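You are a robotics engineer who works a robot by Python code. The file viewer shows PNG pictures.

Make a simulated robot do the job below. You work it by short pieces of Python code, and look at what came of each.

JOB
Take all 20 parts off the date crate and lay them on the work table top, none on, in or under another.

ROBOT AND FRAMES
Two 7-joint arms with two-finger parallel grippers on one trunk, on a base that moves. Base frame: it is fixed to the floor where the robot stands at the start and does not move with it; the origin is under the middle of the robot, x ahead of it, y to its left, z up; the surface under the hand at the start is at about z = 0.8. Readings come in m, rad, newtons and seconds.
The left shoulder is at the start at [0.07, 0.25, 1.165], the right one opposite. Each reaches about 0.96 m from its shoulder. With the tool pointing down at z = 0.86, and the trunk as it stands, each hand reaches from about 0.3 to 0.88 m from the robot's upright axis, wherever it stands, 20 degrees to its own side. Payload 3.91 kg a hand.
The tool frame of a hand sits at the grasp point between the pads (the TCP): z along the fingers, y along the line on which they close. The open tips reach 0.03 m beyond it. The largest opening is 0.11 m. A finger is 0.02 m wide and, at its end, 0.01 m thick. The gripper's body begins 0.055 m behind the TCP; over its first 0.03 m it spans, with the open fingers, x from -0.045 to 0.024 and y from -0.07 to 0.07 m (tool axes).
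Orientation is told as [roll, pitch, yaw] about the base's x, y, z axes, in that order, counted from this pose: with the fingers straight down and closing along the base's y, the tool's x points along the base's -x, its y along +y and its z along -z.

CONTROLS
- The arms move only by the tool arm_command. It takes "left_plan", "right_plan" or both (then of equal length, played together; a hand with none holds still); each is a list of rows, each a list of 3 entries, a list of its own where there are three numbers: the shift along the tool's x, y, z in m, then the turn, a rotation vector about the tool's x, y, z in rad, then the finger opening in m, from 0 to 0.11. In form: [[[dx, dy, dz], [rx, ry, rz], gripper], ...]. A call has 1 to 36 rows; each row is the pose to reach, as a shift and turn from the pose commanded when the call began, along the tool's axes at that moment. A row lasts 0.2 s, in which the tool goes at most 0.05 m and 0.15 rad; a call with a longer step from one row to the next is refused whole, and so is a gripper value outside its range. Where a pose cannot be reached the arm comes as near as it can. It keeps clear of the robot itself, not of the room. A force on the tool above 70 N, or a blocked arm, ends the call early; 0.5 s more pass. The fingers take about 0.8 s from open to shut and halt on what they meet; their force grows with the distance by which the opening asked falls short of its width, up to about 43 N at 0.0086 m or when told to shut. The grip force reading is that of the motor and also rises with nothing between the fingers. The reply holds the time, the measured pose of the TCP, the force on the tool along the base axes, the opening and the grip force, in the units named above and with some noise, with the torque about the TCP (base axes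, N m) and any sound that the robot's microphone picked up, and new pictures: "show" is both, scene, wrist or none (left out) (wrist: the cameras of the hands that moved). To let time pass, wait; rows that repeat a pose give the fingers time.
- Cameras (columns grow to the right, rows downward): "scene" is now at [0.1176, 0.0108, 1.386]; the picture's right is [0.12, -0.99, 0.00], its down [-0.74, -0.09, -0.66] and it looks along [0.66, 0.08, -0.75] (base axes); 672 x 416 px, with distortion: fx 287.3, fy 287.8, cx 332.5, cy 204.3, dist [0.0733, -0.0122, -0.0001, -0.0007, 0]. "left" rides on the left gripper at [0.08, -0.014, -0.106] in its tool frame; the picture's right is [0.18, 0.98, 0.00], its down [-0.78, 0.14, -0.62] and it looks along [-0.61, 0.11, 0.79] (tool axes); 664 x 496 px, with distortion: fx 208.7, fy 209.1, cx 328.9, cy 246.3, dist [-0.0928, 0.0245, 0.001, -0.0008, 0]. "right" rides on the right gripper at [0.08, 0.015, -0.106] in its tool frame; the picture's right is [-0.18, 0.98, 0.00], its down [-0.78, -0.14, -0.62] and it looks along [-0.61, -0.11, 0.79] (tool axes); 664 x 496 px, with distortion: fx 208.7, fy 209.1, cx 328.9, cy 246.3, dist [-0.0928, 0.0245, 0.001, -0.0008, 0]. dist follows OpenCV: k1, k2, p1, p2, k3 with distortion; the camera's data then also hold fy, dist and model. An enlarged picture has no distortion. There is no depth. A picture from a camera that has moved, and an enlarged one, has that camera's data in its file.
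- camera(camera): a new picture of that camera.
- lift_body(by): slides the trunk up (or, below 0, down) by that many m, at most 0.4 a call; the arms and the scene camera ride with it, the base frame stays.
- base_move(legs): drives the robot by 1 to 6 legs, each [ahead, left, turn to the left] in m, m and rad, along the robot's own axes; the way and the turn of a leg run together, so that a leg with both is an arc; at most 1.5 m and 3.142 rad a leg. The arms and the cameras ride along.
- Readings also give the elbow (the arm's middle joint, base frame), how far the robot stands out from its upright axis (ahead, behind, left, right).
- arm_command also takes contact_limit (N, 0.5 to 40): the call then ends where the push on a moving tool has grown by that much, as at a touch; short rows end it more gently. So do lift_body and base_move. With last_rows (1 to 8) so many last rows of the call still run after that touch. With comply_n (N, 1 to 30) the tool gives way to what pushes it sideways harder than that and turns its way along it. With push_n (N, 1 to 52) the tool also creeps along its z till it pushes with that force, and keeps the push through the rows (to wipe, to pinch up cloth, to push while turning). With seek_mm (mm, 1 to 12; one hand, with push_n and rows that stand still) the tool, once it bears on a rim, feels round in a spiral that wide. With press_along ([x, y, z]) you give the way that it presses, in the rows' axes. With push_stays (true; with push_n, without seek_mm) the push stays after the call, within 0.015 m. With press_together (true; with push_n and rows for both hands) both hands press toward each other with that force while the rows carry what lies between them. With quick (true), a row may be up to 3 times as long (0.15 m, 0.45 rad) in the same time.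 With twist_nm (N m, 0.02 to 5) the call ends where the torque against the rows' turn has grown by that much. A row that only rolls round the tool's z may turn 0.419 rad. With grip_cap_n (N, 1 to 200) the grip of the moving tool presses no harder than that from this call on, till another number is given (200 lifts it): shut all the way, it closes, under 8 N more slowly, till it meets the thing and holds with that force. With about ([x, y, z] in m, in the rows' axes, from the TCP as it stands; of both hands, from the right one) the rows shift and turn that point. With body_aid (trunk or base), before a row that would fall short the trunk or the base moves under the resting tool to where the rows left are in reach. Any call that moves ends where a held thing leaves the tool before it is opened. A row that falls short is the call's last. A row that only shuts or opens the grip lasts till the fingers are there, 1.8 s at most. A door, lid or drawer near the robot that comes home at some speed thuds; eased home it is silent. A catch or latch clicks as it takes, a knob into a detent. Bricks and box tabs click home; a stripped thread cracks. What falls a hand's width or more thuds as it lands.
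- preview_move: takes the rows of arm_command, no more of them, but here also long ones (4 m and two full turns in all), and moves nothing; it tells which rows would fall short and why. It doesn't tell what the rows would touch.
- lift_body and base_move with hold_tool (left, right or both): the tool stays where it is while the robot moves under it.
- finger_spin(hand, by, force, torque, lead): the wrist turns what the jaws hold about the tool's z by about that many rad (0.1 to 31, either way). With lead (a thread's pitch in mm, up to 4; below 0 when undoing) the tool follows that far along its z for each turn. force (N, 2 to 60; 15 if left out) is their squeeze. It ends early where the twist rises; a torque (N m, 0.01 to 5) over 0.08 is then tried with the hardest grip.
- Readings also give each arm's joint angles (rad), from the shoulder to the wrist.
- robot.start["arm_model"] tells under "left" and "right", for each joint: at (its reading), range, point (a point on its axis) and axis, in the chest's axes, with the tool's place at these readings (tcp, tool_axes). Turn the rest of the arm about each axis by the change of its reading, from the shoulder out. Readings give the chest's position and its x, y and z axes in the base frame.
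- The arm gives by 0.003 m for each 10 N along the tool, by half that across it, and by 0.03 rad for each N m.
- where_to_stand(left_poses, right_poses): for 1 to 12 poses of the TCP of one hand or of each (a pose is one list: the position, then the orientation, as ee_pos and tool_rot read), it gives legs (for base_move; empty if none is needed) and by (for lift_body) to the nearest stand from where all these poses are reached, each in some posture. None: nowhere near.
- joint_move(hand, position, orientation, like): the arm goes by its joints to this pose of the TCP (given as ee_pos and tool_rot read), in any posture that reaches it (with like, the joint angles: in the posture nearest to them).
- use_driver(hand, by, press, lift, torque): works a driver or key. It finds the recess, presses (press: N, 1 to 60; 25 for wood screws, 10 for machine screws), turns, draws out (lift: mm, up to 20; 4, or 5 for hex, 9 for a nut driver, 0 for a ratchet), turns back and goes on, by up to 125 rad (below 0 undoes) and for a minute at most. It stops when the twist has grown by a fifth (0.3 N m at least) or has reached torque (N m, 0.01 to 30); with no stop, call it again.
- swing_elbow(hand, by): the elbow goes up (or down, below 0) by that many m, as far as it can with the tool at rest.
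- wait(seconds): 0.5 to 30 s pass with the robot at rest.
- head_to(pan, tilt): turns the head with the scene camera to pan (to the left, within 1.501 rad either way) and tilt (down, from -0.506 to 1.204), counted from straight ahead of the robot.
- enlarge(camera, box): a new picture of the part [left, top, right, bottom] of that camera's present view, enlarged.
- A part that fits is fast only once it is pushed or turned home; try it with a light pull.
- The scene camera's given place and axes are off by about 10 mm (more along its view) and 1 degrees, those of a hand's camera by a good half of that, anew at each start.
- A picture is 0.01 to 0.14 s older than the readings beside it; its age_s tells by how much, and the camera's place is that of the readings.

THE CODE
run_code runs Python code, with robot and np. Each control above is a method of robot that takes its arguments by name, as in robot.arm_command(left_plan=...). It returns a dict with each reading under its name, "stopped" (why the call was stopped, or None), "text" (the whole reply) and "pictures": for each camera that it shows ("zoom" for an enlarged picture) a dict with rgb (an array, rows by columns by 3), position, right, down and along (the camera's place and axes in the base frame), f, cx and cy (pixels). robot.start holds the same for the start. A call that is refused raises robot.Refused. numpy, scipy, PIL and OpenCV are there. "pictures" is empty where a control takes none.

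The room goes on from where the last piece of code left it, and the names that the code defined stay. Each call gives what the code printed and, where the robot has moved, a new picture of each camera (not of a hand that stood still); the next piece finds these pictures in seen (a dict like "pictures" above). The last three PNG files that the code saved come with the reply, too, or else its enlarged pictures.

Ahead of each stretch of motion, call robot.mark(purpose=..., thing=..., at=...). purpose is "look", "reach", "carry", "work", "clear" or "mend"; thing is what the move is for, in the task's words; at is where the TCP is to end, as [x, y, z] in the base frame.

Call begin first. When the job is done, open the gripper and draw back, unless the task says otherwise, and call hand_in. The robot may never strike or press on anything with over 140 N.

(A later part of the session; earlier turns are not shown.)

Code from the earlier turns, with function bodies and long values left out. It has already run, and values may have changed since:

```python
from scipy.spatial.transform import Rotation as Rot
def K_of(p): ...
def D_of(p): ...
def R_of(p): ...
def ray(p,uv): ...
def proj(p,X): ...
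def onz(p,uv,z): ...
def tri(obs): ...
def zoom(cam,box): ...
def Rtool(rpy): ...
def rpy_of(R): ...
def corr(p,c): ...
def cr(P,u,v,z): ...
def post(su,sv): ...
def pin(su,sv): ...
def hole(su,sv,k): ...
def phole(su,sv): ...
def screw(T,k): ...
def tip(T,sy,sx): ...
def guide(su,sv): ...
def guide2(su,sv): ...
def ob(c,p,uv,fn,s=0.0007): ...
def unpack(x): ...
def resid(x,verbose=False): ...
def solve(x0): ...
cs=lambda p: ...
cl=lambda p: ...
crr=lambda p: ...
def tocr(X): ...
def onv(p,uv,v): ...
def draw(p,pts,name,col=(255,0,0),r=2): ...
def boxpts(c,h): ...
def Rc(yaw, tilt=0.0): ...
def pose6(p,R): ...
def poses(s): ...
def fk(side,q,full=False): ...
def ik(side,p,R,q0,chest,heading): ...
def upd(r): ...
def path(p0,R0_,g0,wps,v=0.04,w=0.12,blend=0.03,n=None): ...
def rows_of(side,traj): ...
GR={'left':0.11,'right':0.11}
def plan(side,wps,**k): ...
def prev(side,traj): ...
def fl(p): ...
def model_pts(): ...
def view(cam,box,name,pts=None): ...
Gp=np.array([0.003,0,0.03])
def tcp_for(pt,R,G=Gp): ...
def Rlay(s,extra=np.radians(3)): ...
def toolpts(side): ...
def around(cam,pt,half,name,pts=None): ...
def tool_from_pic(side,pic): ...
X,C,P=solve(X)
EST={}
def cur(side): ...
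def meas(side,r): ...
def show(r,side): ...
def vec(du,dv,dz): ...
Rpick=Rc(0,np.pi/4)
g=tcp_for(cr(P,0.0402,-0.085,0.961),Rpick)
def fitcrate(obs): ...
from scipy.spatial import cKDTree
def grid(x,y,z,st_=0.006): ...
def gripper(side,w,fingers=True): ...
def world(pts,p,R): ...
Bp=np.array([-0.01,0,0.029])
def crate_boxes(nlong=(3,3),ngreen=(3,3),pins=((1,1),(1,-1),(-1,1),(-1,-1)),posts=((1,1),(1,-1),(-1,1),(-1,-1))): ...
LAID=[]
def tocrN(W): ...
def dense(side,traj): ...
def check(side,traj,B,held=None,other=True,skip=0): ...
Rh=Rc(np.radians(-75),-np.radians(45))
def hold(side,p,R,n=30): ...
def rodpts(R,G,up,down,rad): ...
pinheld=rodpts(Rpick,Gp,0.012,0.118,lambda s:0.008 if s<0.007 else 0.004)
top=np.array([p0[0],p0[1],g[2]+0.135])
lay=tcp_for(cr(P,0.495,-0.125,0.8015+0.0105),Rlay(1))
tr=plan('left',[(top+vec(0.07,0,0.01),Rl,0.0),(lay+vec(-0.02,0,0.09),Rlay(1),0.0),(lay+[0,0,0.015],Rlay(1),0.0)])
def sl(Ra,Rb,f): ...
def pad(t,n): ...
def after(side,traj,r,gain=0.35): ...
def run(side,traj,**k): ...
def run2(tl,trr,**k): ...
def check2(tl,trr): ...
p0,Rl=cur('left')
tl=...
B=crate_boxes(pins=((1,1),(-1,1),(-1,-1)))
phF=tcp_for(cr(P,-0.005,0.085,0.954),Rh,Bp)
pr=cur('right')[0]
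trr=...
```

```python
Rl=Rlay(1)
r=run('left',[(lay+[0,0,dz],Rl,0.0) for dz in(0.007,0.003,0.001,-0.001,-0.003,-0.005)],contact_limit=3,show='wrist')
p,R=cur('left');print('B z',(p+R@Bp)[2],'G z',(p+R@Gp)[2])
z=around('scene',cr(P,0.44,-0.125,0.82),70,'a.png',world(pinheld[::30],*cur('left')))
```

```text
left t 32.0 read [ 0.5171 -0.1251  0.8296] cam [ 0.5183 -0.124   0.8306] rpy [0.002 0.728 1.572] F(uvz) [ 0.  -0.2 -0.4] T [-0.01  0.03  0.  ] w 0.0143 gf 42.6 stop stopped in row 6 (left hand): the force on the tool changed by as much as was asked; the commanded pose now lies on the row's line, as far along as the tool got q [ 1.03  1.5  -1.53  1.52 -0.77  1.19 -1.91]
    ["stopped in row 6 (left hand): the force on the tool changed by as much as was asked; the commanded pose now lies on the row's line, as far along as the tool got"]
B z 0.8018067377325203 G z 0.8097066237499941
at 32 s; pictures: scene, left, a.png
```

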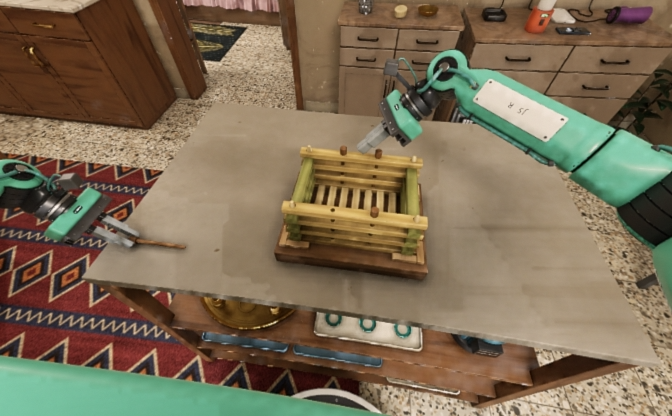

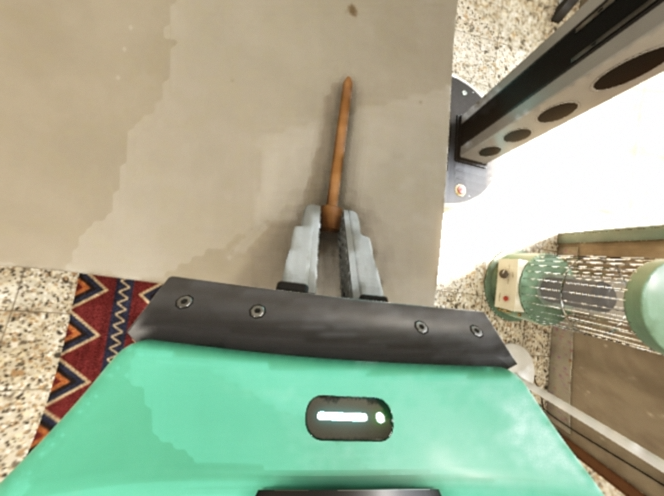

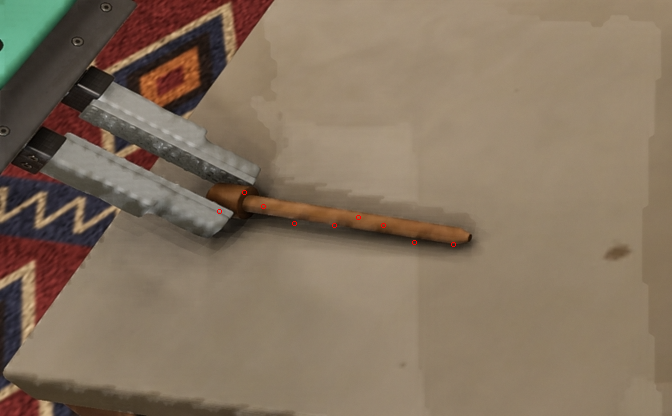

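```python
p0,Rl=cur('left')
robot.mark(purpose='clear',thing='near left pin',at=fl(p0+[0,0,0.05]))
r=run('left',[(p0,Rl,0.019),(p0+[0,0,0.0005],Rl,0.022),(p0+[0,0,0.001],Rl,0.028),(p0+[0,0,0.002],Rl,0.034)],show='wrist')
z=around('left',cr(P,0.45,-0.125,0.81),120,'a.png',world(pinheld[::300],*cur('left')))
```

```text
left t 33.4 read [ 0.5163 -0.1251  0.8326] cam [ 0.5171 -0.1246  0.8318] rpy [0.001 0.731 1.574] F(uvz) [-0.4  0.2 -0.8] T [-0.02 -0.03  0.02] w 0.0345 gf 0.1 stop None q [ 1.03  1.5  -1.52  1.52 -0.77  1.19 -1.91]
at 33 s; pictures: scene, left, a.png
```

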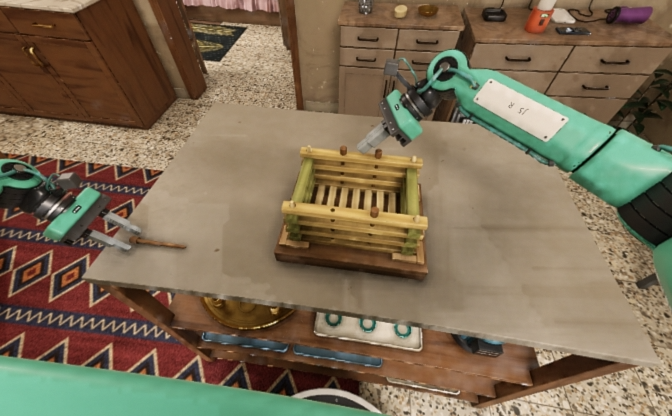

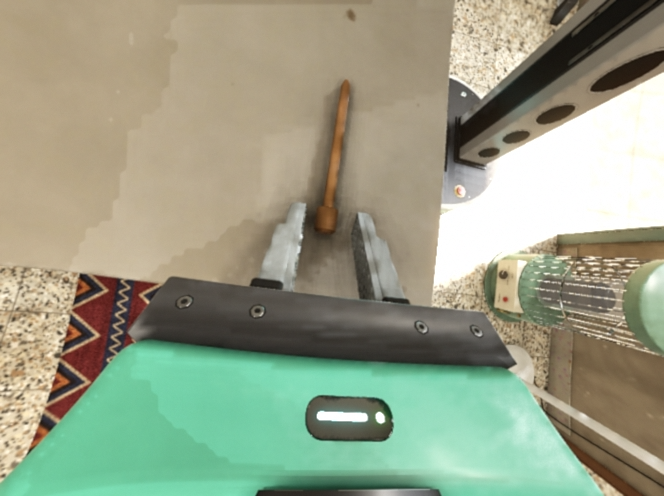

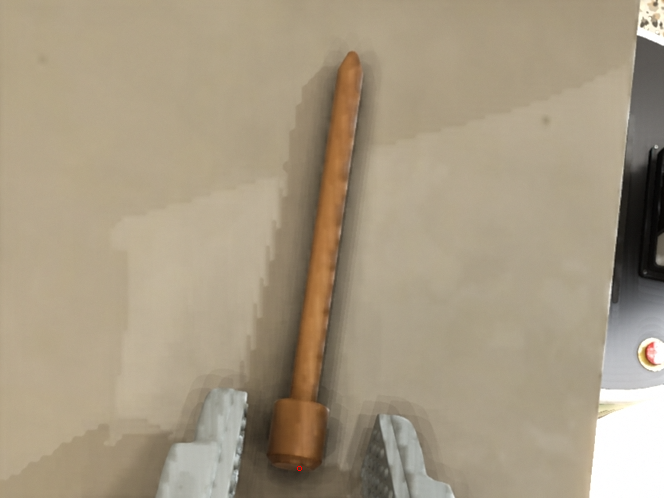

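```python
LAID.append(('pinA',(.375,.51),(-.135,-.112),(.8,.818)))
g=tcp_for(cr(P,0.04,0.085,0.9595),Rpick);pre=g+vec(0.004,-0.012,0.03)
p0,Rl=cur('left')
tl=plan('left',[(p0+vec(0,0,0.05),Rl,0.034),(cr(P,0.30,-0.02,1.03),sl(Rl,Rpick,0.55),0.036),(pre+vec(0.05,-0.01,0.03),Rpick,0.036),(pre,Rpick,0.036)])
check('left',tl,B,skip=1);prev('left',tl+[(g,Rpick,.03),(g+[0,0,.14],Rpick,.03)])
```

```text
rows 22 {'hand-other': (0.012, 21.5), 'hand-pin11': (0.017, 21.5), 'hand-pinA': (0.018, 1.0)}
every row is in reach
at 33 s; pictures: scene
```

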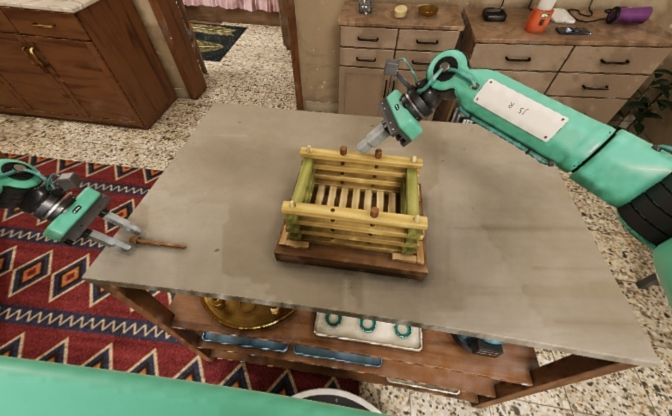

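```python
phF=tcp_for(cr(P,-0.007,0.0855,0.954),Rh,Bp)
d=cKDTree(world(gripper('right',0),phF,Rh)).query(np.vstack([world(gripper('left',0.026),g+f*(pre-g),Rpick) for f in(0,.25,.5,.75,1)]))[0].min();print('gap',d)
tl=plan('left',[(p0+vec(0,0,0.05),Rl,0.034),(cr(P,0.30,-0.02,1.03),sl(Rl,Rpick,0.55),0.03),(pre+vec(0.05,-0.01,0.03),Rpick,0.026),(pre,Rpick,0.026)])
robot.mark(purpose='reach',thing='far left pin',at=fl(g))
r=run('left',tl,show='both')
z=around('left',pin(1,1)(P),100,'a.png');z2=around('right',pin(1,1)(P),100,'b.png')
```

```text
gap 0.007241191379128536
left t 38.9 read [0.0451 0.0533 1.015 ] cam [0.0442 0.0538 1.0149] rpy [-0.007 -0.785  0.008] F(uvz) [-0.1 -0.4  0.1] T [0.05 0.01 0.01] w 0.0266 gf 0.0 stop None q [ 1.51  0.52 -1.55  2.   -2.4   1.5  -1.63]
at 39 s; pictures: scene, left, a.png, b.png
```

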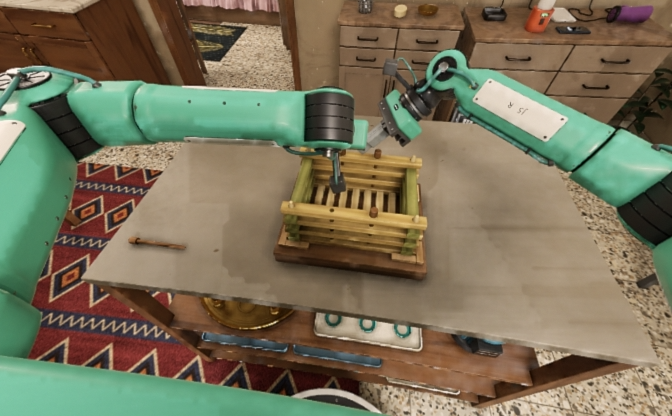

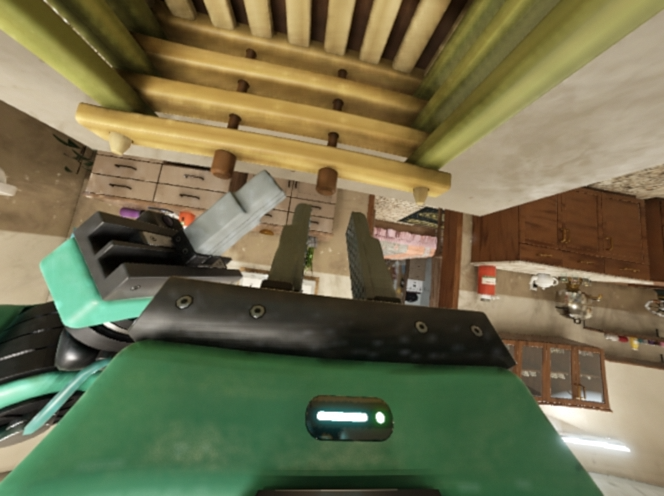

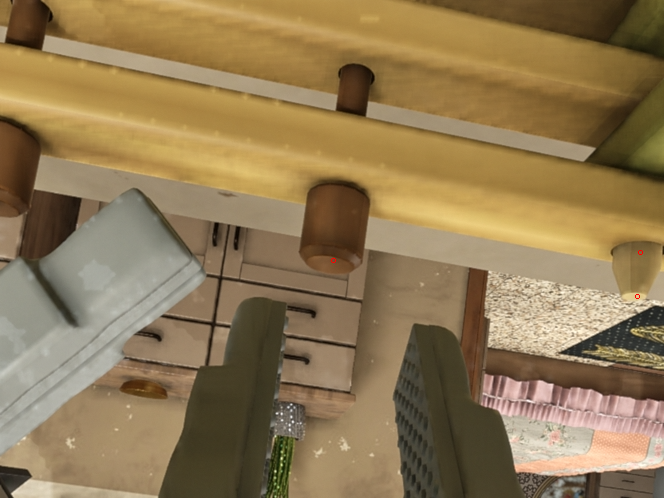

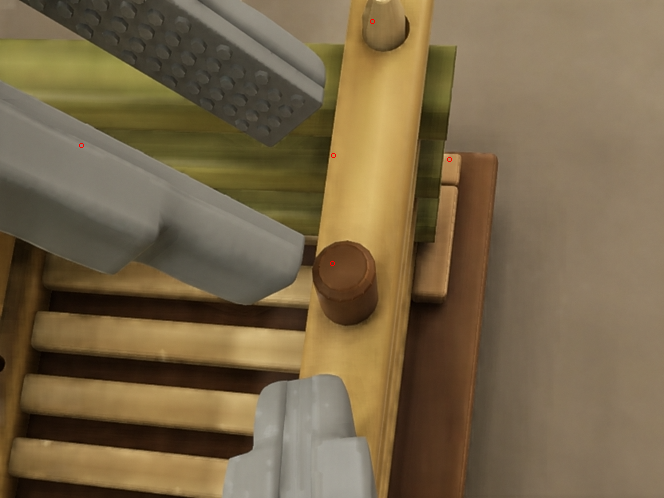

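```python
phF=tcp_for(cr(P,-0.007,0.087,0.954),Rh,Bp)
robot.mark(purpose='work',thing='hold the date crate down',at=fl(phF))
r=hold('right',phF+vec(0,0,0.002),Rh);pm,Rm=show(r,'left');EST['left']=(pm,sl(EST['left'][1],Rm,0.5))
g=tcp_for(cr(P,0.0396,0.087,0.960),Rpick)
robot.mark(purpose='reach',thing='far left pin',at=fl(g))
r=run('left',plan('left',[(g+vec(0,-0.002,0.012),Rpick,0.026),(g,Rpick,0.026)],v=0.012,blend=0.005),show='wrist')
z=around('left',pin(1,1)(P),80,'a.png');z2=around('right',pin(1,1)(P),80,'b.png')
```

```text
right t 40.1 read [-0.0206  0.0896  0.9792] cam [-0.0215  0.092   0.9797] rpy [ 0.013  0.807 -1.3  ] F(uvz) [-0.4 -0.2 28. ] T [0.16 0.43 0.01] w 0.0 gf 32.9 stop None q [ 1.34  0.43 -1.33  1.32 -1.14  1.22 -1.07]
   off by [-0.0011  0.0003 -0.0041]
left t 40.1 read [0.045  0.0525 1.0138] cam [0.0447 0.0516 1.0159] rpy [-0.006 -0.786  0.007] F(uvz) [ 0.3  0.2 -0.5] T [0.01 0.   0.02] w 0.0266 gf 0.0 stop None q [ 1.51  0.52 -1.55  1.99 -2.41  1.5  -1.63]
left t 42.0 read [0.0402 0.0696 0.9829] cam [0.0401 0.0691 0.9842] rpy [-0.005 -0.787 -0.   ] F(uvz) [ 0.  -0.5 -0.3] T [ 0.    0.   -0.04] w 0.0266 gf 0.0 stop None q [ 1.47  0.5  -1.58  1.92 -2.46  1.44 -1.64]
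at 42 s; pictures: scene, right, left, a.png, b.png
```

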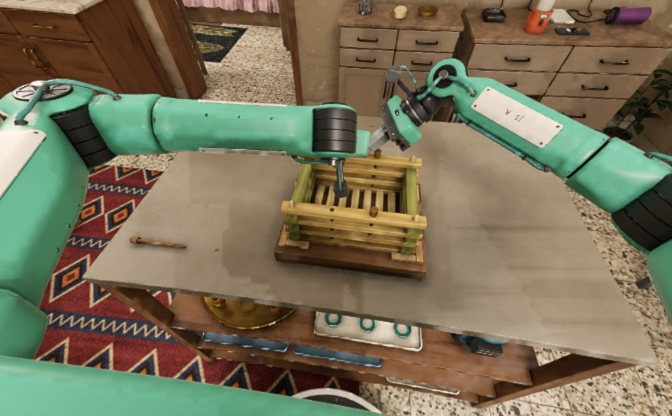

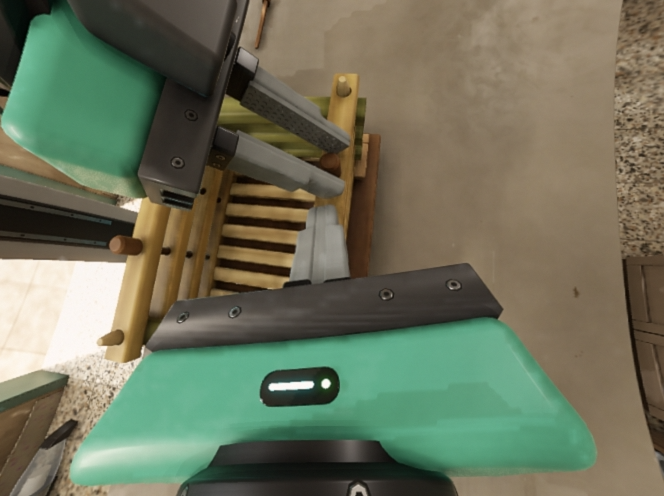

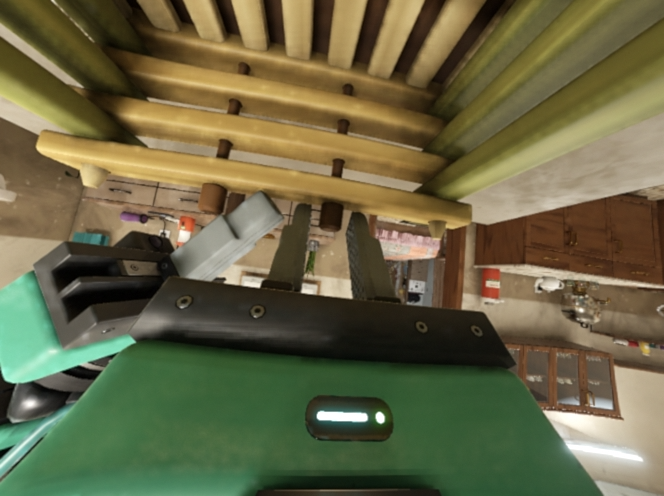

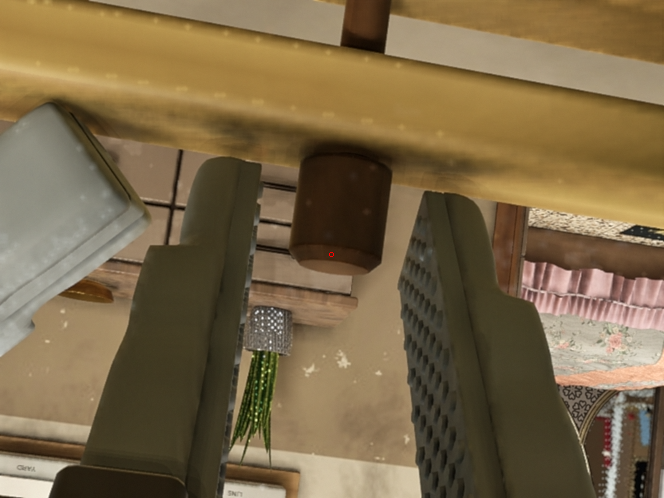

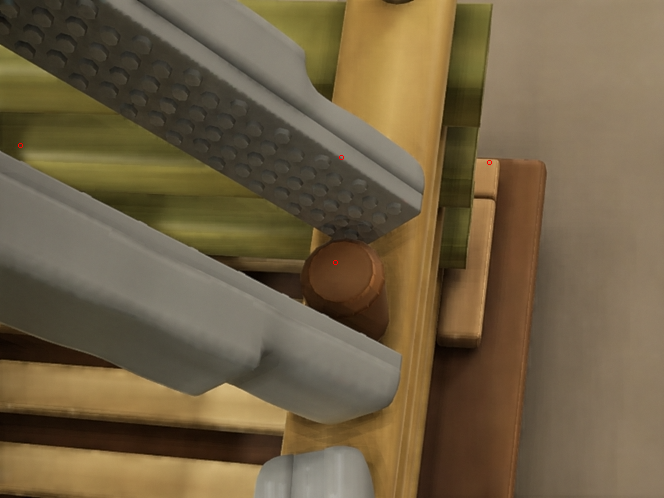

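```python
def pull(side,limit=28,first=0.018):
    p0,R=cur(side)
    r=run(side,[(p0,R,0.0)])
    r=run(side,[(p0+[0,0,dz],R,0.0) for dz in np.linspace(0,first,5)[1:]],contact_limit=limit)
    return r
robot.mark(purpose='work',thing='pull the far left pin',at=fl(g+[0,0,0.135]))
r=pull('left');show(r,'right')
if not r['stopped'] and abs(r['left_ft_force'][2])<3 and r['left_grip_width']>0.012:
    p0,Rl=cur('left');r=run('left',plan('left',[(np.array([p0[0],p0[1],g[2]+0.128]),Rl,0.0)],v=0.022),show='wrist')
z=around('left',cr(P,0.04,0.085,1.03),130,'a.png',world(pinheld[::3],*cur('left')))
```

```text
left t 42.6 read [0.0401 0.069  0.9832] cam [0.0399 0.0685 0.9845] rpy [-0.004 -0.787 -0.001] F(uvz) [-0.2 -0.  -0.3] T [0.02 0.   0.01] w 0.0145 gf 43.5 stop None q [ 1.47  0.5  -1.58  1.93 -2.46  1.44 -1.64]
left t 43.9 read [0.0395 0.0697 1.0013] cam [0.0405 0.0697 1.0018] rpy [ 0.    -0.789 -0.003] F(uvz) [2.3 0.4 1.2] T [-0.    0.09  0.04] w 0.0145 gf 42.3 stop None q [ 1.49  0.5  -1.57  1.93 -2.43  1.46 -1.65]
    ['heard: pop']
right t 43.9 read [-0.0205  0.0904  0.9789] cam [-0.0211  0.0909  0.9801] rpy [ 0.015  0.809 -1.302] F(uvz) [ 0.5  0.6 29.4] T [0.12 0.43 0.02] w 0.0 gf 33.0 stop None q [ 1.34  0.43 -1.33  1.32 -1.14  1.22 -1.07]
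    ['heard: pop']
left t 46.0 read [0.0388 0.0696 1.1113] cam [0.038 0.069 1.113] rpy [-0.002 -0.788 -0.002] F(uvz) [-0.7  0.3  0.4] T [0.04 0.02 0.  ] w 0.0145 gf 42.6 stop None q [ 1.65  0.49 -1.45  1.92 -2.23  1.55 -1.74]
at 46 s; pictures: scene, left, a.png
```

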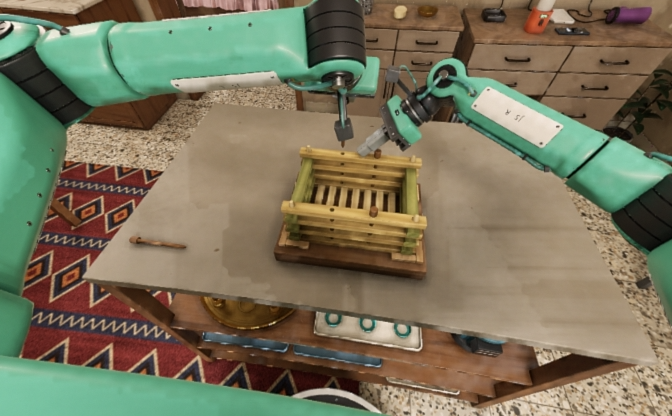

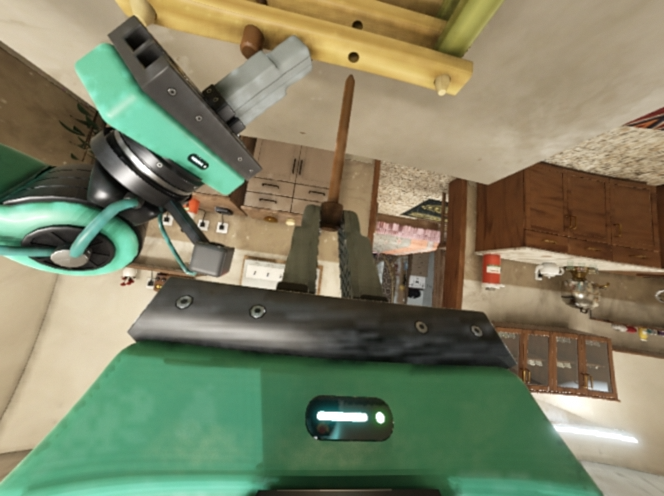

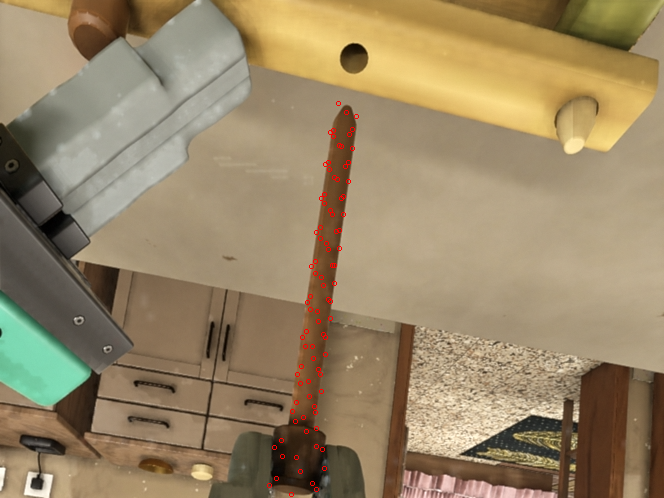

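```python
ZT=0.801
def carry_rod(side,u,v,hz=0.0088):
    s=1 if side=='left' else -1;p0,R=cur(side);Rl=Rlay(s)
    lay=tcp_for(cr(P,u,v,ZT+hz),Rl);d=tocr(lay)-tocr(p0)
    return lay,plan(side,[(p0+vec(s*0.035,0,0.03),sl(R,Rl,0.1),0.0),(p0+vec(0.55*d[0],0.5*d[1],-0.015),sl(R,Rl,0.62),0.0),(lay+vec(-s*0.01,0,0.06),Rl,0.0),(lay+[0,0,0.008],Rl,0.0)])
EST['right']=(EST['right'][0]-[0,0,0.016],EST['right'][1])
B=crate_boxes(pins=((-1,1),(-1,-1)))
lay,tl=carry_rod('left',0.495,0.045)
gR=tcp_for(cr(P,-0.0404,0.087,0.960),Rpick);preR=gR+vec(-0.002,-0.010,0.03)
pr=cur('right')[0]
trr=plan('right',[(pr+vec(-0.003,0,0.06),Rh,0.0),(preR+vec(-0.005,0.0,0.025),sl(Rh,Rpick,0.6),0.026),(preR,Rpick,0.026)],blend=0.02)
trr=[trr[0],trr[1]]+trr[1:2]*2+trr[2:]
check('left',tl,B,held=pinheld,other=False);check('right',trr,B,other=False,skip=2);check2(tl,trr)
n=max(len(tl),len(trr));print(robot.preview_move(left_plan=rows_of('left',pad(tl,n)),right_plan=rows_of('right',pad(trr,n)))['text'])
for a in trr[:6]: print(tocr(a[0]))
```

```text
rows 21 {'held-table': (0.008, 20.5), 'hand-table': (0.009, 20.5), 'held-long1': (0.023, 0.0)}
rows 22 {'hand-pin-11': (0.015, 21.5)}
hands apart (np.float64(0.03749977217446413), 0.0)
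every row is in reach
[-0.0208  0.0905  0.9848]
[-0.0226  0.0903  1.0173]
[-0.0226  0.0903  1.0173]
[-0.0226  0.0903  1.0173]
[-0.0249  0.0879  1.0284]
[-0.0273  0.0848  1.0295]
at 46 s; pictures: scene
```

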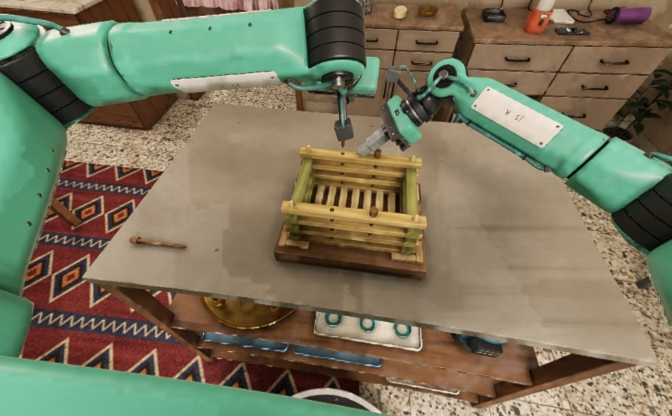

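```python
trr=trr[:2]+trr[4:];check2(tl,trr)
robot.mark(purpose='carry',thing='far left pin',at=fl(lay))
r=run2(tl,trr)
def setdown(side,lay,w,w2):
    p0,R=cur(side);s=1 if side=='left' else -1
    r=run(side,[(lay+[0,0,dz],R,GR[side]) for dz in(0.003,0.001,-0.0005,-0.002,-0.004)],contact_limit=2.5)
    p0,R=cur(side);print('   set at dz',p0[2]-lay[2])
    if not r['stopped']: print('NO TOUCH');return r
    robot.mark(purpose='clear',thing=THING,at=fl(p0+[0,0,0.05]))
    return run(side,[(p0,R,w+0.003),(p0+[0,0,0.0005],R,w+0.006),(p0+[0,0,0.001],R,(w+0.006+w2)/2),(p0+[0,0,0.002],R,w2)],show='wrist')
THING='far left pin'
r=setdown('left',lay,0.016,0.032)
z=around('left',cr(P,0.45,0.045,0.81),120,'a.png');z2=around('right',pin(-1,1)(P),100,'b.png')
```

```text
hands apart (np.float64(0.03749977217446413), 0.0)
left t 50.6 read [0.5166 0.045  0.8351] cam [0.5178 0.0457 0.8358] rpy [0.    0.727 1.571] F(uvz) [-0.6  0.1 -0.6] T [0.01 0.02 0.  ] w 0.0145 gf 43.0 stop None q [ 0.97  1.05 -1.1   0.95 -1.03  1.5  -1.82]
right t 50.6 read [-0.0418  0.0556  1.0097] cam [-0.0415  0.0541  1.0098] rpy [-0.001 -0.786  0.002] F(uvz) [-0.5 -0.2 -0.6] T [-0.01  0.03  0.  ] w 0.0261 gf 0.2 stop None q [ 1.73  0.39 -1.8   1.93 -2.29  1.39 -1.47]
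   off by [ 0.0007 -0.0031 -0.0036]
left t 52.1 read [0.5162 0.0453 0.8295] cam [0.5172 0.0434 0.83  ] rpy [0.003 0.727 1.572] F(uvz) [-0.2  0.7 -0.2] T [ 0.01 -0.03 -0.01] w 0.0145 gf 43.0 stop stopped in row 5 (left hand): the force on the tool changed by as much as was asked; the commanded pose now lies on the row's line, as far along as the tool got q [ 0.96  1.04 -1.1   0.94 -1.03  1.5  -1.83]
    ["stopped in row 5 (left hand): the force on the tool changed by as much as was asked; the commanded pose now lies on the row's line, as far along as the tool got"]
   off by [-0.0006 -0.0007  0.0037]
   set at dz -0.0003187840923500884
left t 53.4 read [0.5166 0.045  0.8311] cam [0.5174 0.0457 0.8311] rpy [0.002 0.733 1.572] F(uvz) [-0.9 -1.1  0.5] T [-0.03  0.    0.  ] w 0.0315 gf 0.1 stop None q [ 0.96  1.04 -1.1   0.94 -1.03  1.5  -1.83]
at 53 s; pictures: scene, right, left, a.png, b.png
```

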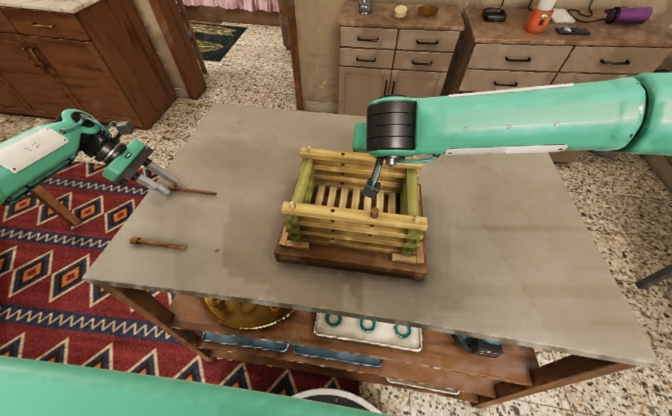

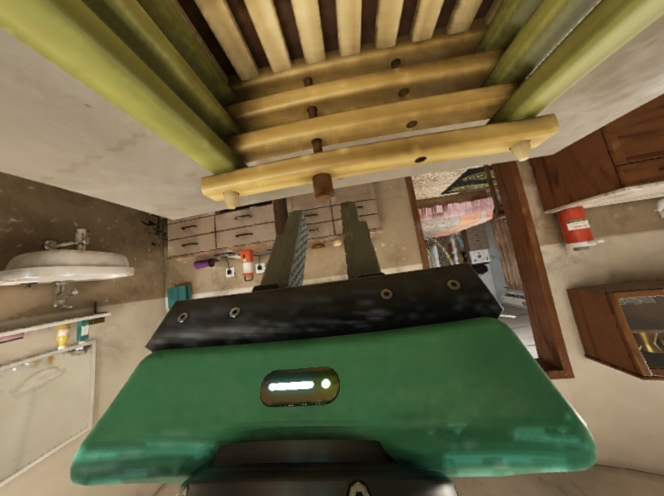

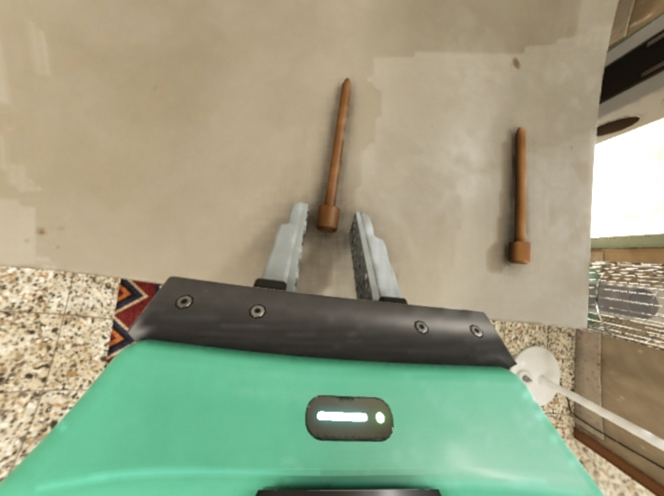

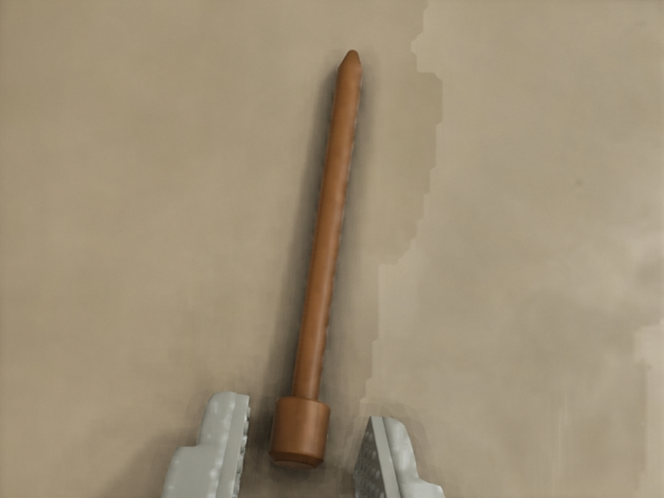

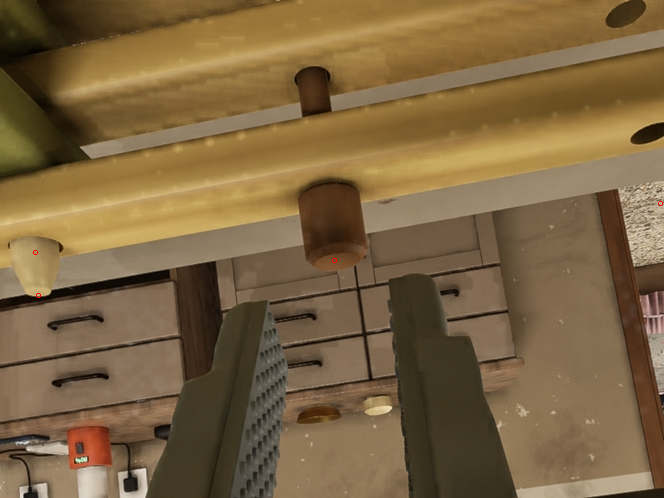

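```python
LAID.append(('pinB',(.375,.51),(.035,.057),(.8,.818)))
RhL=Rc(np.radians(75),-np.radians(45));phL=tcp_for(cr(P,0.011,0.087,0.954),RhL,Bp)
p0,Rl=cur('left')
tl=plan('left',[(p0+vec(0,0,0.05),Rl,0.032),(cr(P,0.30,0.07,1.03),sl(Rl,RhL,0.6),0.015),(phL+vec(0.04,0,0.05),RhL,0.0),(phL+[0,0,0.012],RhL,0.0)])
check('left',tl,B,skip=1)
robot.mark(purpose='reach',thing='far top rail, to hold the date crate down',at=fl(phL))
r=run('left',tl,show='both')
z=around('left',cr(P,-0.02,0.087,0.96),110,'a.png')
```

```text
rows 17 {'hand-long1': (0.012, 16.5), 'hand-pinB': (0.018, 1.0), 'hand-other': (0.018, 16.5), 'hand-pin-11': (0.027, 16.5)}
left t 57.9 read [0.025  0.0904 0.997 ] cam [0.0266 0.0911 0.9971] rpy [-0.002  0.792  1.31 ] F(uvz) [-0.2 -0.8 -0.1] T [-0.02  0.01 -0.02] w 0.0 gf 33.1 stop None q [ 1.27  0.49 -1.17  1.36 -1.2   1.33 -1.06]
   off by [0.0018 0.0003 0.0035]
at 58 s; pictures: scene, left, a.png
```

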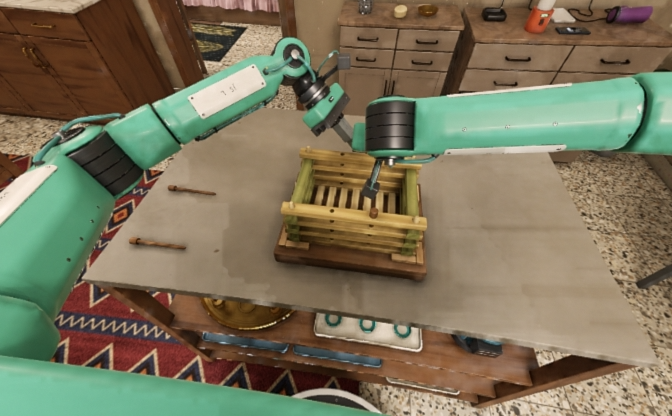

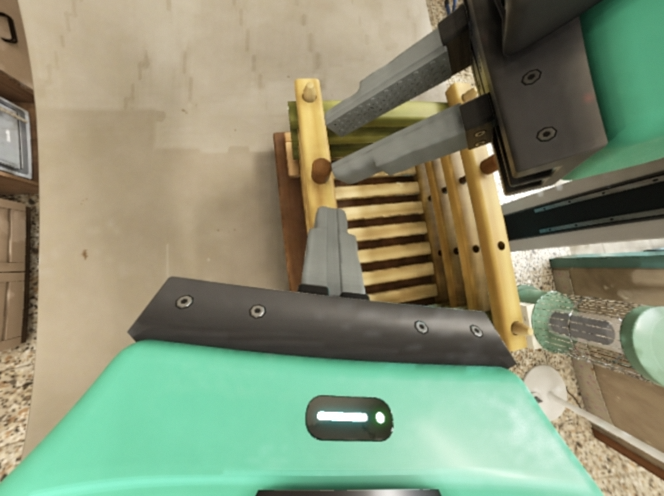

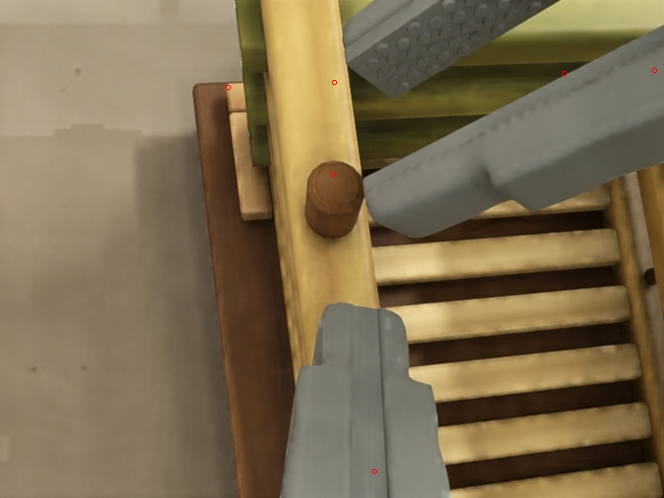

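```python
robot.mark(purpose='work',thing='hold the date crate down',at=fl(phL))
r=hold('left',phL+vec(0,0,0.002),RhL);pm,Rm=show(r,'right');EST['right']=(pm,sl(EST['right'][1],Rm,0.5))
gR=tcp_for(cr(P,-0.0398,0.0862,0.960),Rpick)
robot.mark(purpose='reach',thing='far right pin',at=fl(gR))
r=run('right',plan('right',[(gR+vec(0,-0.002,0.012),Rpick,0.026),(gR,Rpick,0.026)],v=0.012,blend=0.005),contact_limit=6,show='wrist')
z=around('right',pin(-1,1)(P),80,'a.png');z2=around('left',pin(-1,1)(P),80,'b.png')
```

```text
left t 59.0 read [0.0228 0.0897 0.9795] cam [0.0247 0.0903 0.9791] rpy [-0.01   0.8    1.302] F(uvz) [ 1.5 -0.9 28.9] T [ 0.14 -0.37 -0.01] w 0.0 gf 33.2 stop None q [ 1.24  0.48 -1.17  1.35 -1.21  1.31 -1.09]
   off by [-0.0002 -0.0005 -0.0043]
right t 59.0 read [-0.0417  0.0533  1.0112] cam [-0.0419  0.0522  1.01  ] rpy [ 0.    -0.786  0.002] F(uvz) [ 0.5  0.  -0.1] T [-0.01  0.01  0.  ] w 0.0261 gf 0.0 stop None q [ 1.73  0.39 -1.81  1.92 -2.3   1.39 -1.47]
right t 61.4 read [-0.0423  0.0687  0.9826] cam [-0.0403  0.0677  0.9829] rpy [-0.002 -0.785  0.003] F(uvz) [-0.4 -1.   0.7] T [ 0.01 -0.03  0.02] w 0.0261 gf 0.0 stop None q [ 1.68  0.37 -1.83  1.87 -2.34  1.35 -1.48]
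at 61 s; pictures: scene, right, left, a.png, b.png
```

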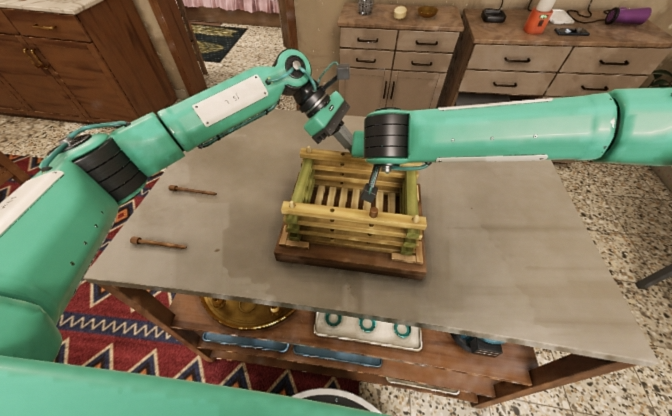

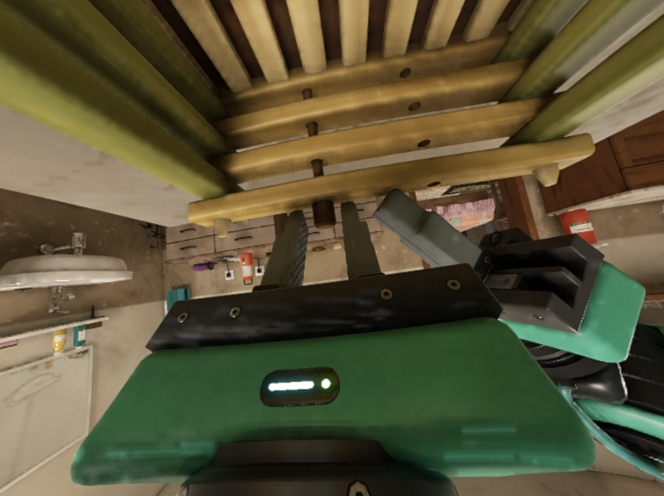

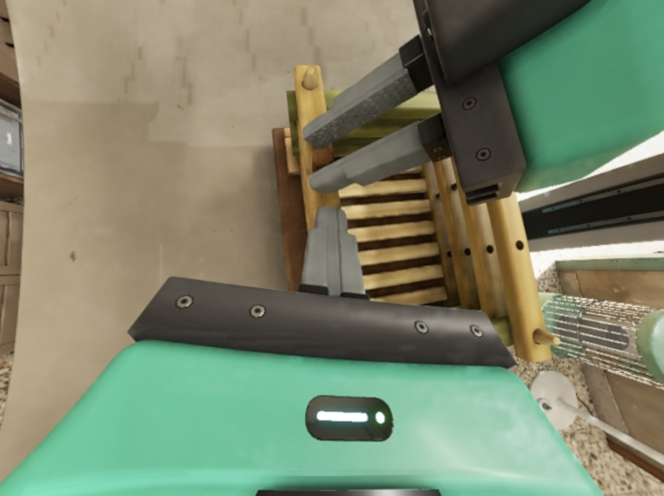

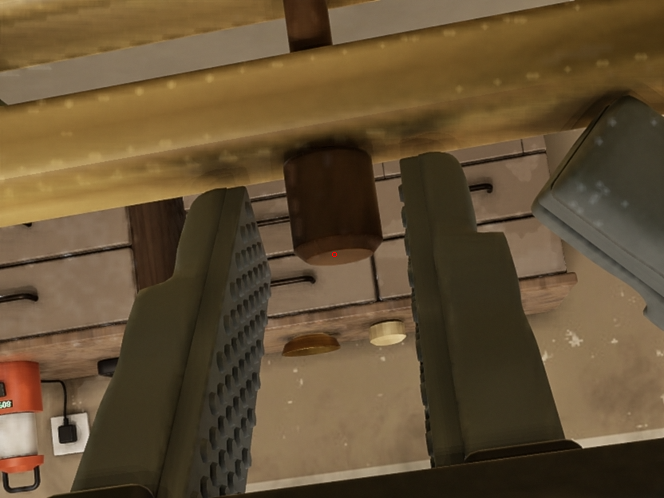

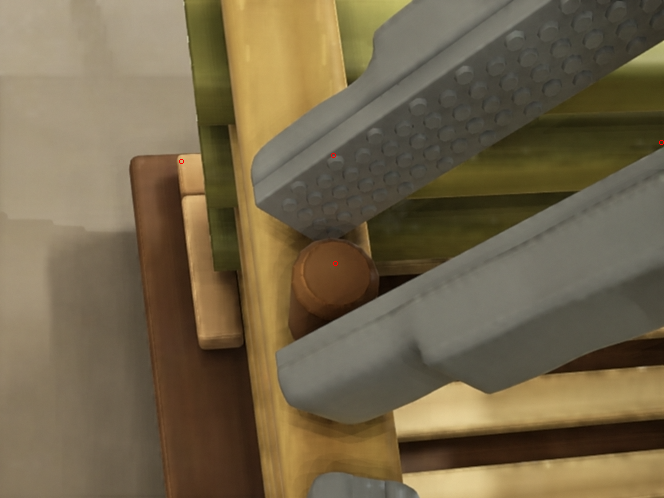

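```python
def pull(side,limit=28,first=0.018,d=np.zeros(3)):
    p0,R=cur(side);p0=p0+d
    r=run(side,[(p0,R,0.0)])
    r=run(side,[(p0+[0,0,dz],R,0.0) for dz in np.linspace(0,first,5)[1:]],contact_limit=limit)
    return r
def draw_out(side,r,z,wmin):
    if not r['stopped'] and abs(r[side+'_ft_force'][2])<3 and r[side+'_grip_width']>wmin:
        p0,Rl=cur(side);return run(side,plan(side,[(np.array([p0[0],p0[1],z]),Rl,0.0)],v=0.022),show='wrist')
    print('NOT DRAWN');return r
robot.mark(purpose='work',thing='pull the far right pin',at=fl(gR+[0,0,0.128]))
r=pull('right',d=vec(0.001,0,0));show(r,'left')
r=draw_out('right',r,gR[2]+0.128,0.012)
z=around('right',cr(P,-0.04,0.085,1.03),130,'a.png',world(pinheld[::3],*cur('right')))
```

```text
right t 61.9 read [-0.0405  0.0701  0.9828] cam [-0.0393  0.0694  0.9827] rpy [-0.001 -0.785  0.003] F(uvz) [-1.2 -0.5 -0.3] T [ 0.01 -0.06 -0.02] w 0.0142 gf 43.0 stop None q [ 1.68  0.37 -1.83  1.87 -2.34  1.35 -1.48]
right t 63.1 read [-0.0383  0.0703  1.0009] cam [-0.0381  0.0679  0.9998] rpy [-0.003 -0.788  0.003] F(uvz) [-1.4  1.2 -1.7] T [-0.08 -0.14 -0.02] w 0.0142 gf 42.6 stop None q [ 1.71  0.37 -1.82  1.87 -2.31  1.36 -1.49]
    ['heard: pop']
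left t 63.1 read [0.0224 0.0906 0.979 ] cam [0.0239 0.0911 0.9798] rpy [-0.01   0.804  1.302] F(uvz) [ 0.7 -0.9 29.3] T [ 0.15 -0.4  -0.05] w 0.0 gf 32.9 stop None q [ 1.24  0.48 -1.17  1.35 -1.2   1.31 -1.1 ]
    ['heard: pop']
right t 65.1 read [-0.0386  0.0676  1.1127] cam [-0.0376  0.067   1.1134] rpy [ 0.001 -0.786  0.001] F(uvz) [-0.  -0.3 -1. ] T [-0.01 -0.02  0.  ] w 0.0142 gf 42.8 stop None q [ 1.86  0.39 -1.7   1.86 -2.1   1.43 -1.61]
at 65 s; pictures: scene, right, a.png
```

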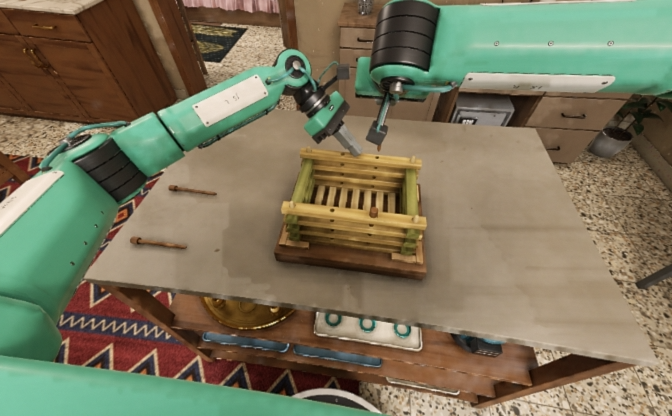

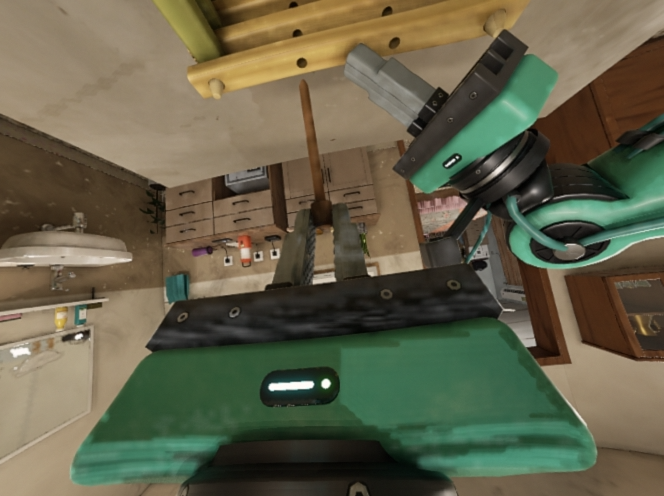

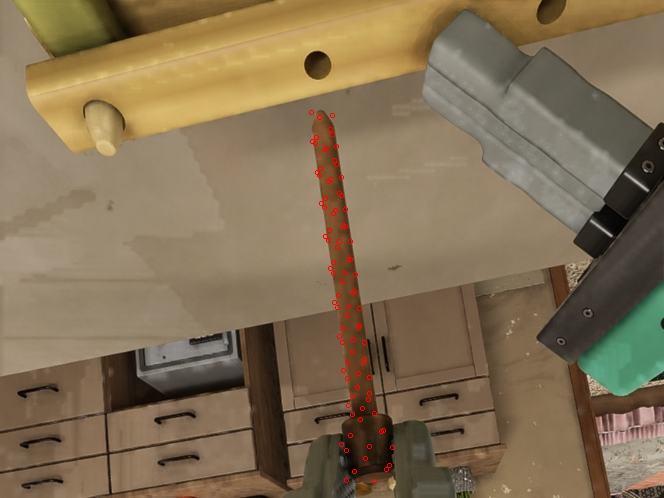

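```python
EST['left']=(EST['left'][0]-[0,0,0.0195],EST['left'][1])
B=crate_boxes(pins=((-1,-1),))
lay,trr=carry_rod('right',-0.495,0.045)
phL=tcp_for(cr(P,0.011,-0.084,0.954),RhL,Bp);pl=cur('left')[0]
tl=plan('left',[(pl+vec(0.004,0,0.05),RhL,0.0),(phL+vec(0.004,0,0.03),RhL,0.0),(phL+vec(0,0,0.014),RhL,0.0)],v=0.022,blend=0.02)
tl=[(pl,RhL,0.0)]*3+tl
check('right',trr,B,held=pinheld,other=False);check('left',tl,B,other=False,skip=6);check2(tl,trr)
n=max(len(tl),len(trr));print(robot.preview_move(left_plan=rows_of('left',pad(tl,n)),right_plan=rows_of('right',pad(trr,n)))['text'])
```

```text
rows 21 {'held-table': (0.008, 20.5), 'hand-table': (0.009, 20.5), 'held-long1': (0.023, 0.0)}
rows 16 {'hand-long-1': (0.014, 15.5), 'hand-pin-1-1': (0.028, 15.5), 'hand-long1': (0.029, 6.0)}
hands apart (np.float64(0.041198402203742844), 0.0)
every row is in reach
at 65 s; pictures: scene
```

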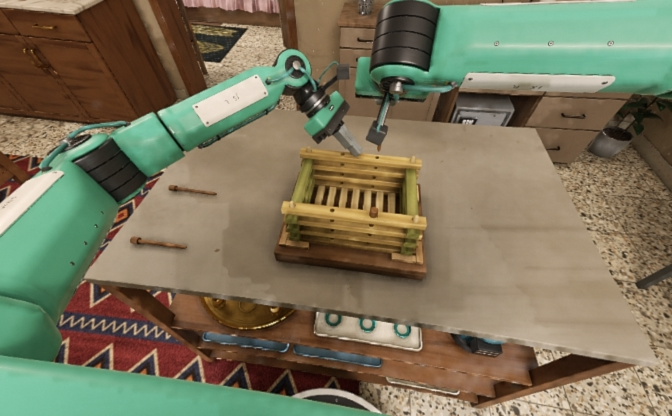

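```python
tl=plan('left',[(pl+vec(0.004,0,0.055),RhL,0.0),(phL+vec(0.004,0,0.03),RhL,0.0),(phL+vec(0,0,0.014),RhL,0.0)],v=0.014,blend=0.02)
check2(tl,trr);print(len(tl))
THING='far right pin';robot.mark(purpose='carry',thing=THING,at=fl(lay))
r=run2(tl,trr)
r=setdown('right',lay,0.016,0.032)
z=around('right',cr(P,-0.45,0.045,0.81),120,'a.png');z2=around('left',pin(-1,-1)(P),100,'b.png')
```

```text
hands apart (np.float64(0.040904135464611954), 0.0)
19
left t 69.8 read [ 0.0218 -0.0807  0.996 ] cam [ 0.0231 -0.0799  0.9953] rpy [0.006 0.784 1.312] F(uvz) [ 0.5  0.5 -0.4] T [ 0.03 -0.   -0.02] w 0.0 gf 33.9 stop None q [ 1.17  0.72 -1.18  1.98 -1.31  1.15 -0.71]
right t 69.8 read [-0.5174  0.0482  0.8361] cam [-0.5189  0.0483  0.8359] rpy [ 0.002  0.734 -1.57 ] F(uvz) [-0.3 -0.1  0.1] T [0.02 0.01 0.02] w 0.0142 gf 42.4 stop None q [ 1.22  1.09 -1.52  1.06 -0.85  1.36 -1.8 ]
   off by [-0.0008  0.0033 -0.0021]
right t 71.4 read [-0.517   0.0446  0.829 ] cam [-0.5198  0.0454  0.8309] rpy [ 0.     0.732 -1.571] F(uvz) [ 1.   0.1 -0.4] T [ 0.01 -0.01  0.01] w 0.0142 gf 42.9 stop stopped in row 5 (right hand): the force on the tool changed by as much as was asked; the commanded pose now lies on the row's line, as far along as the tool got q [ 1.21  1.1  -1.52  1.07 -0.85  1.35 -1.8 ]
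    ["stopped in row 5 (right hand): the force on the tool changed by as much as was asked; the commanded pose now lies on the row's line, as far along as the tool got"]
   off by [-0.0011  0.      0.0039]
   set at dz -0.00014774763530789325
right t 73.3 read [-0.5169  0.043   0.8319] cam [-0.5165  0.0439  0.8323] rpy [ 0.     0.739 -1.568] F(uvz) [ 0.6 -0.2 -0.5] T [0.01 0.   0.  ] w 0.0323 gf 0.1 stop None q [ 1.21  1.1  -1.52  1.09 -0.85  1.35 -1.8 ]
at 73 s; pictures: scene, right, left, a.png, b.png
```

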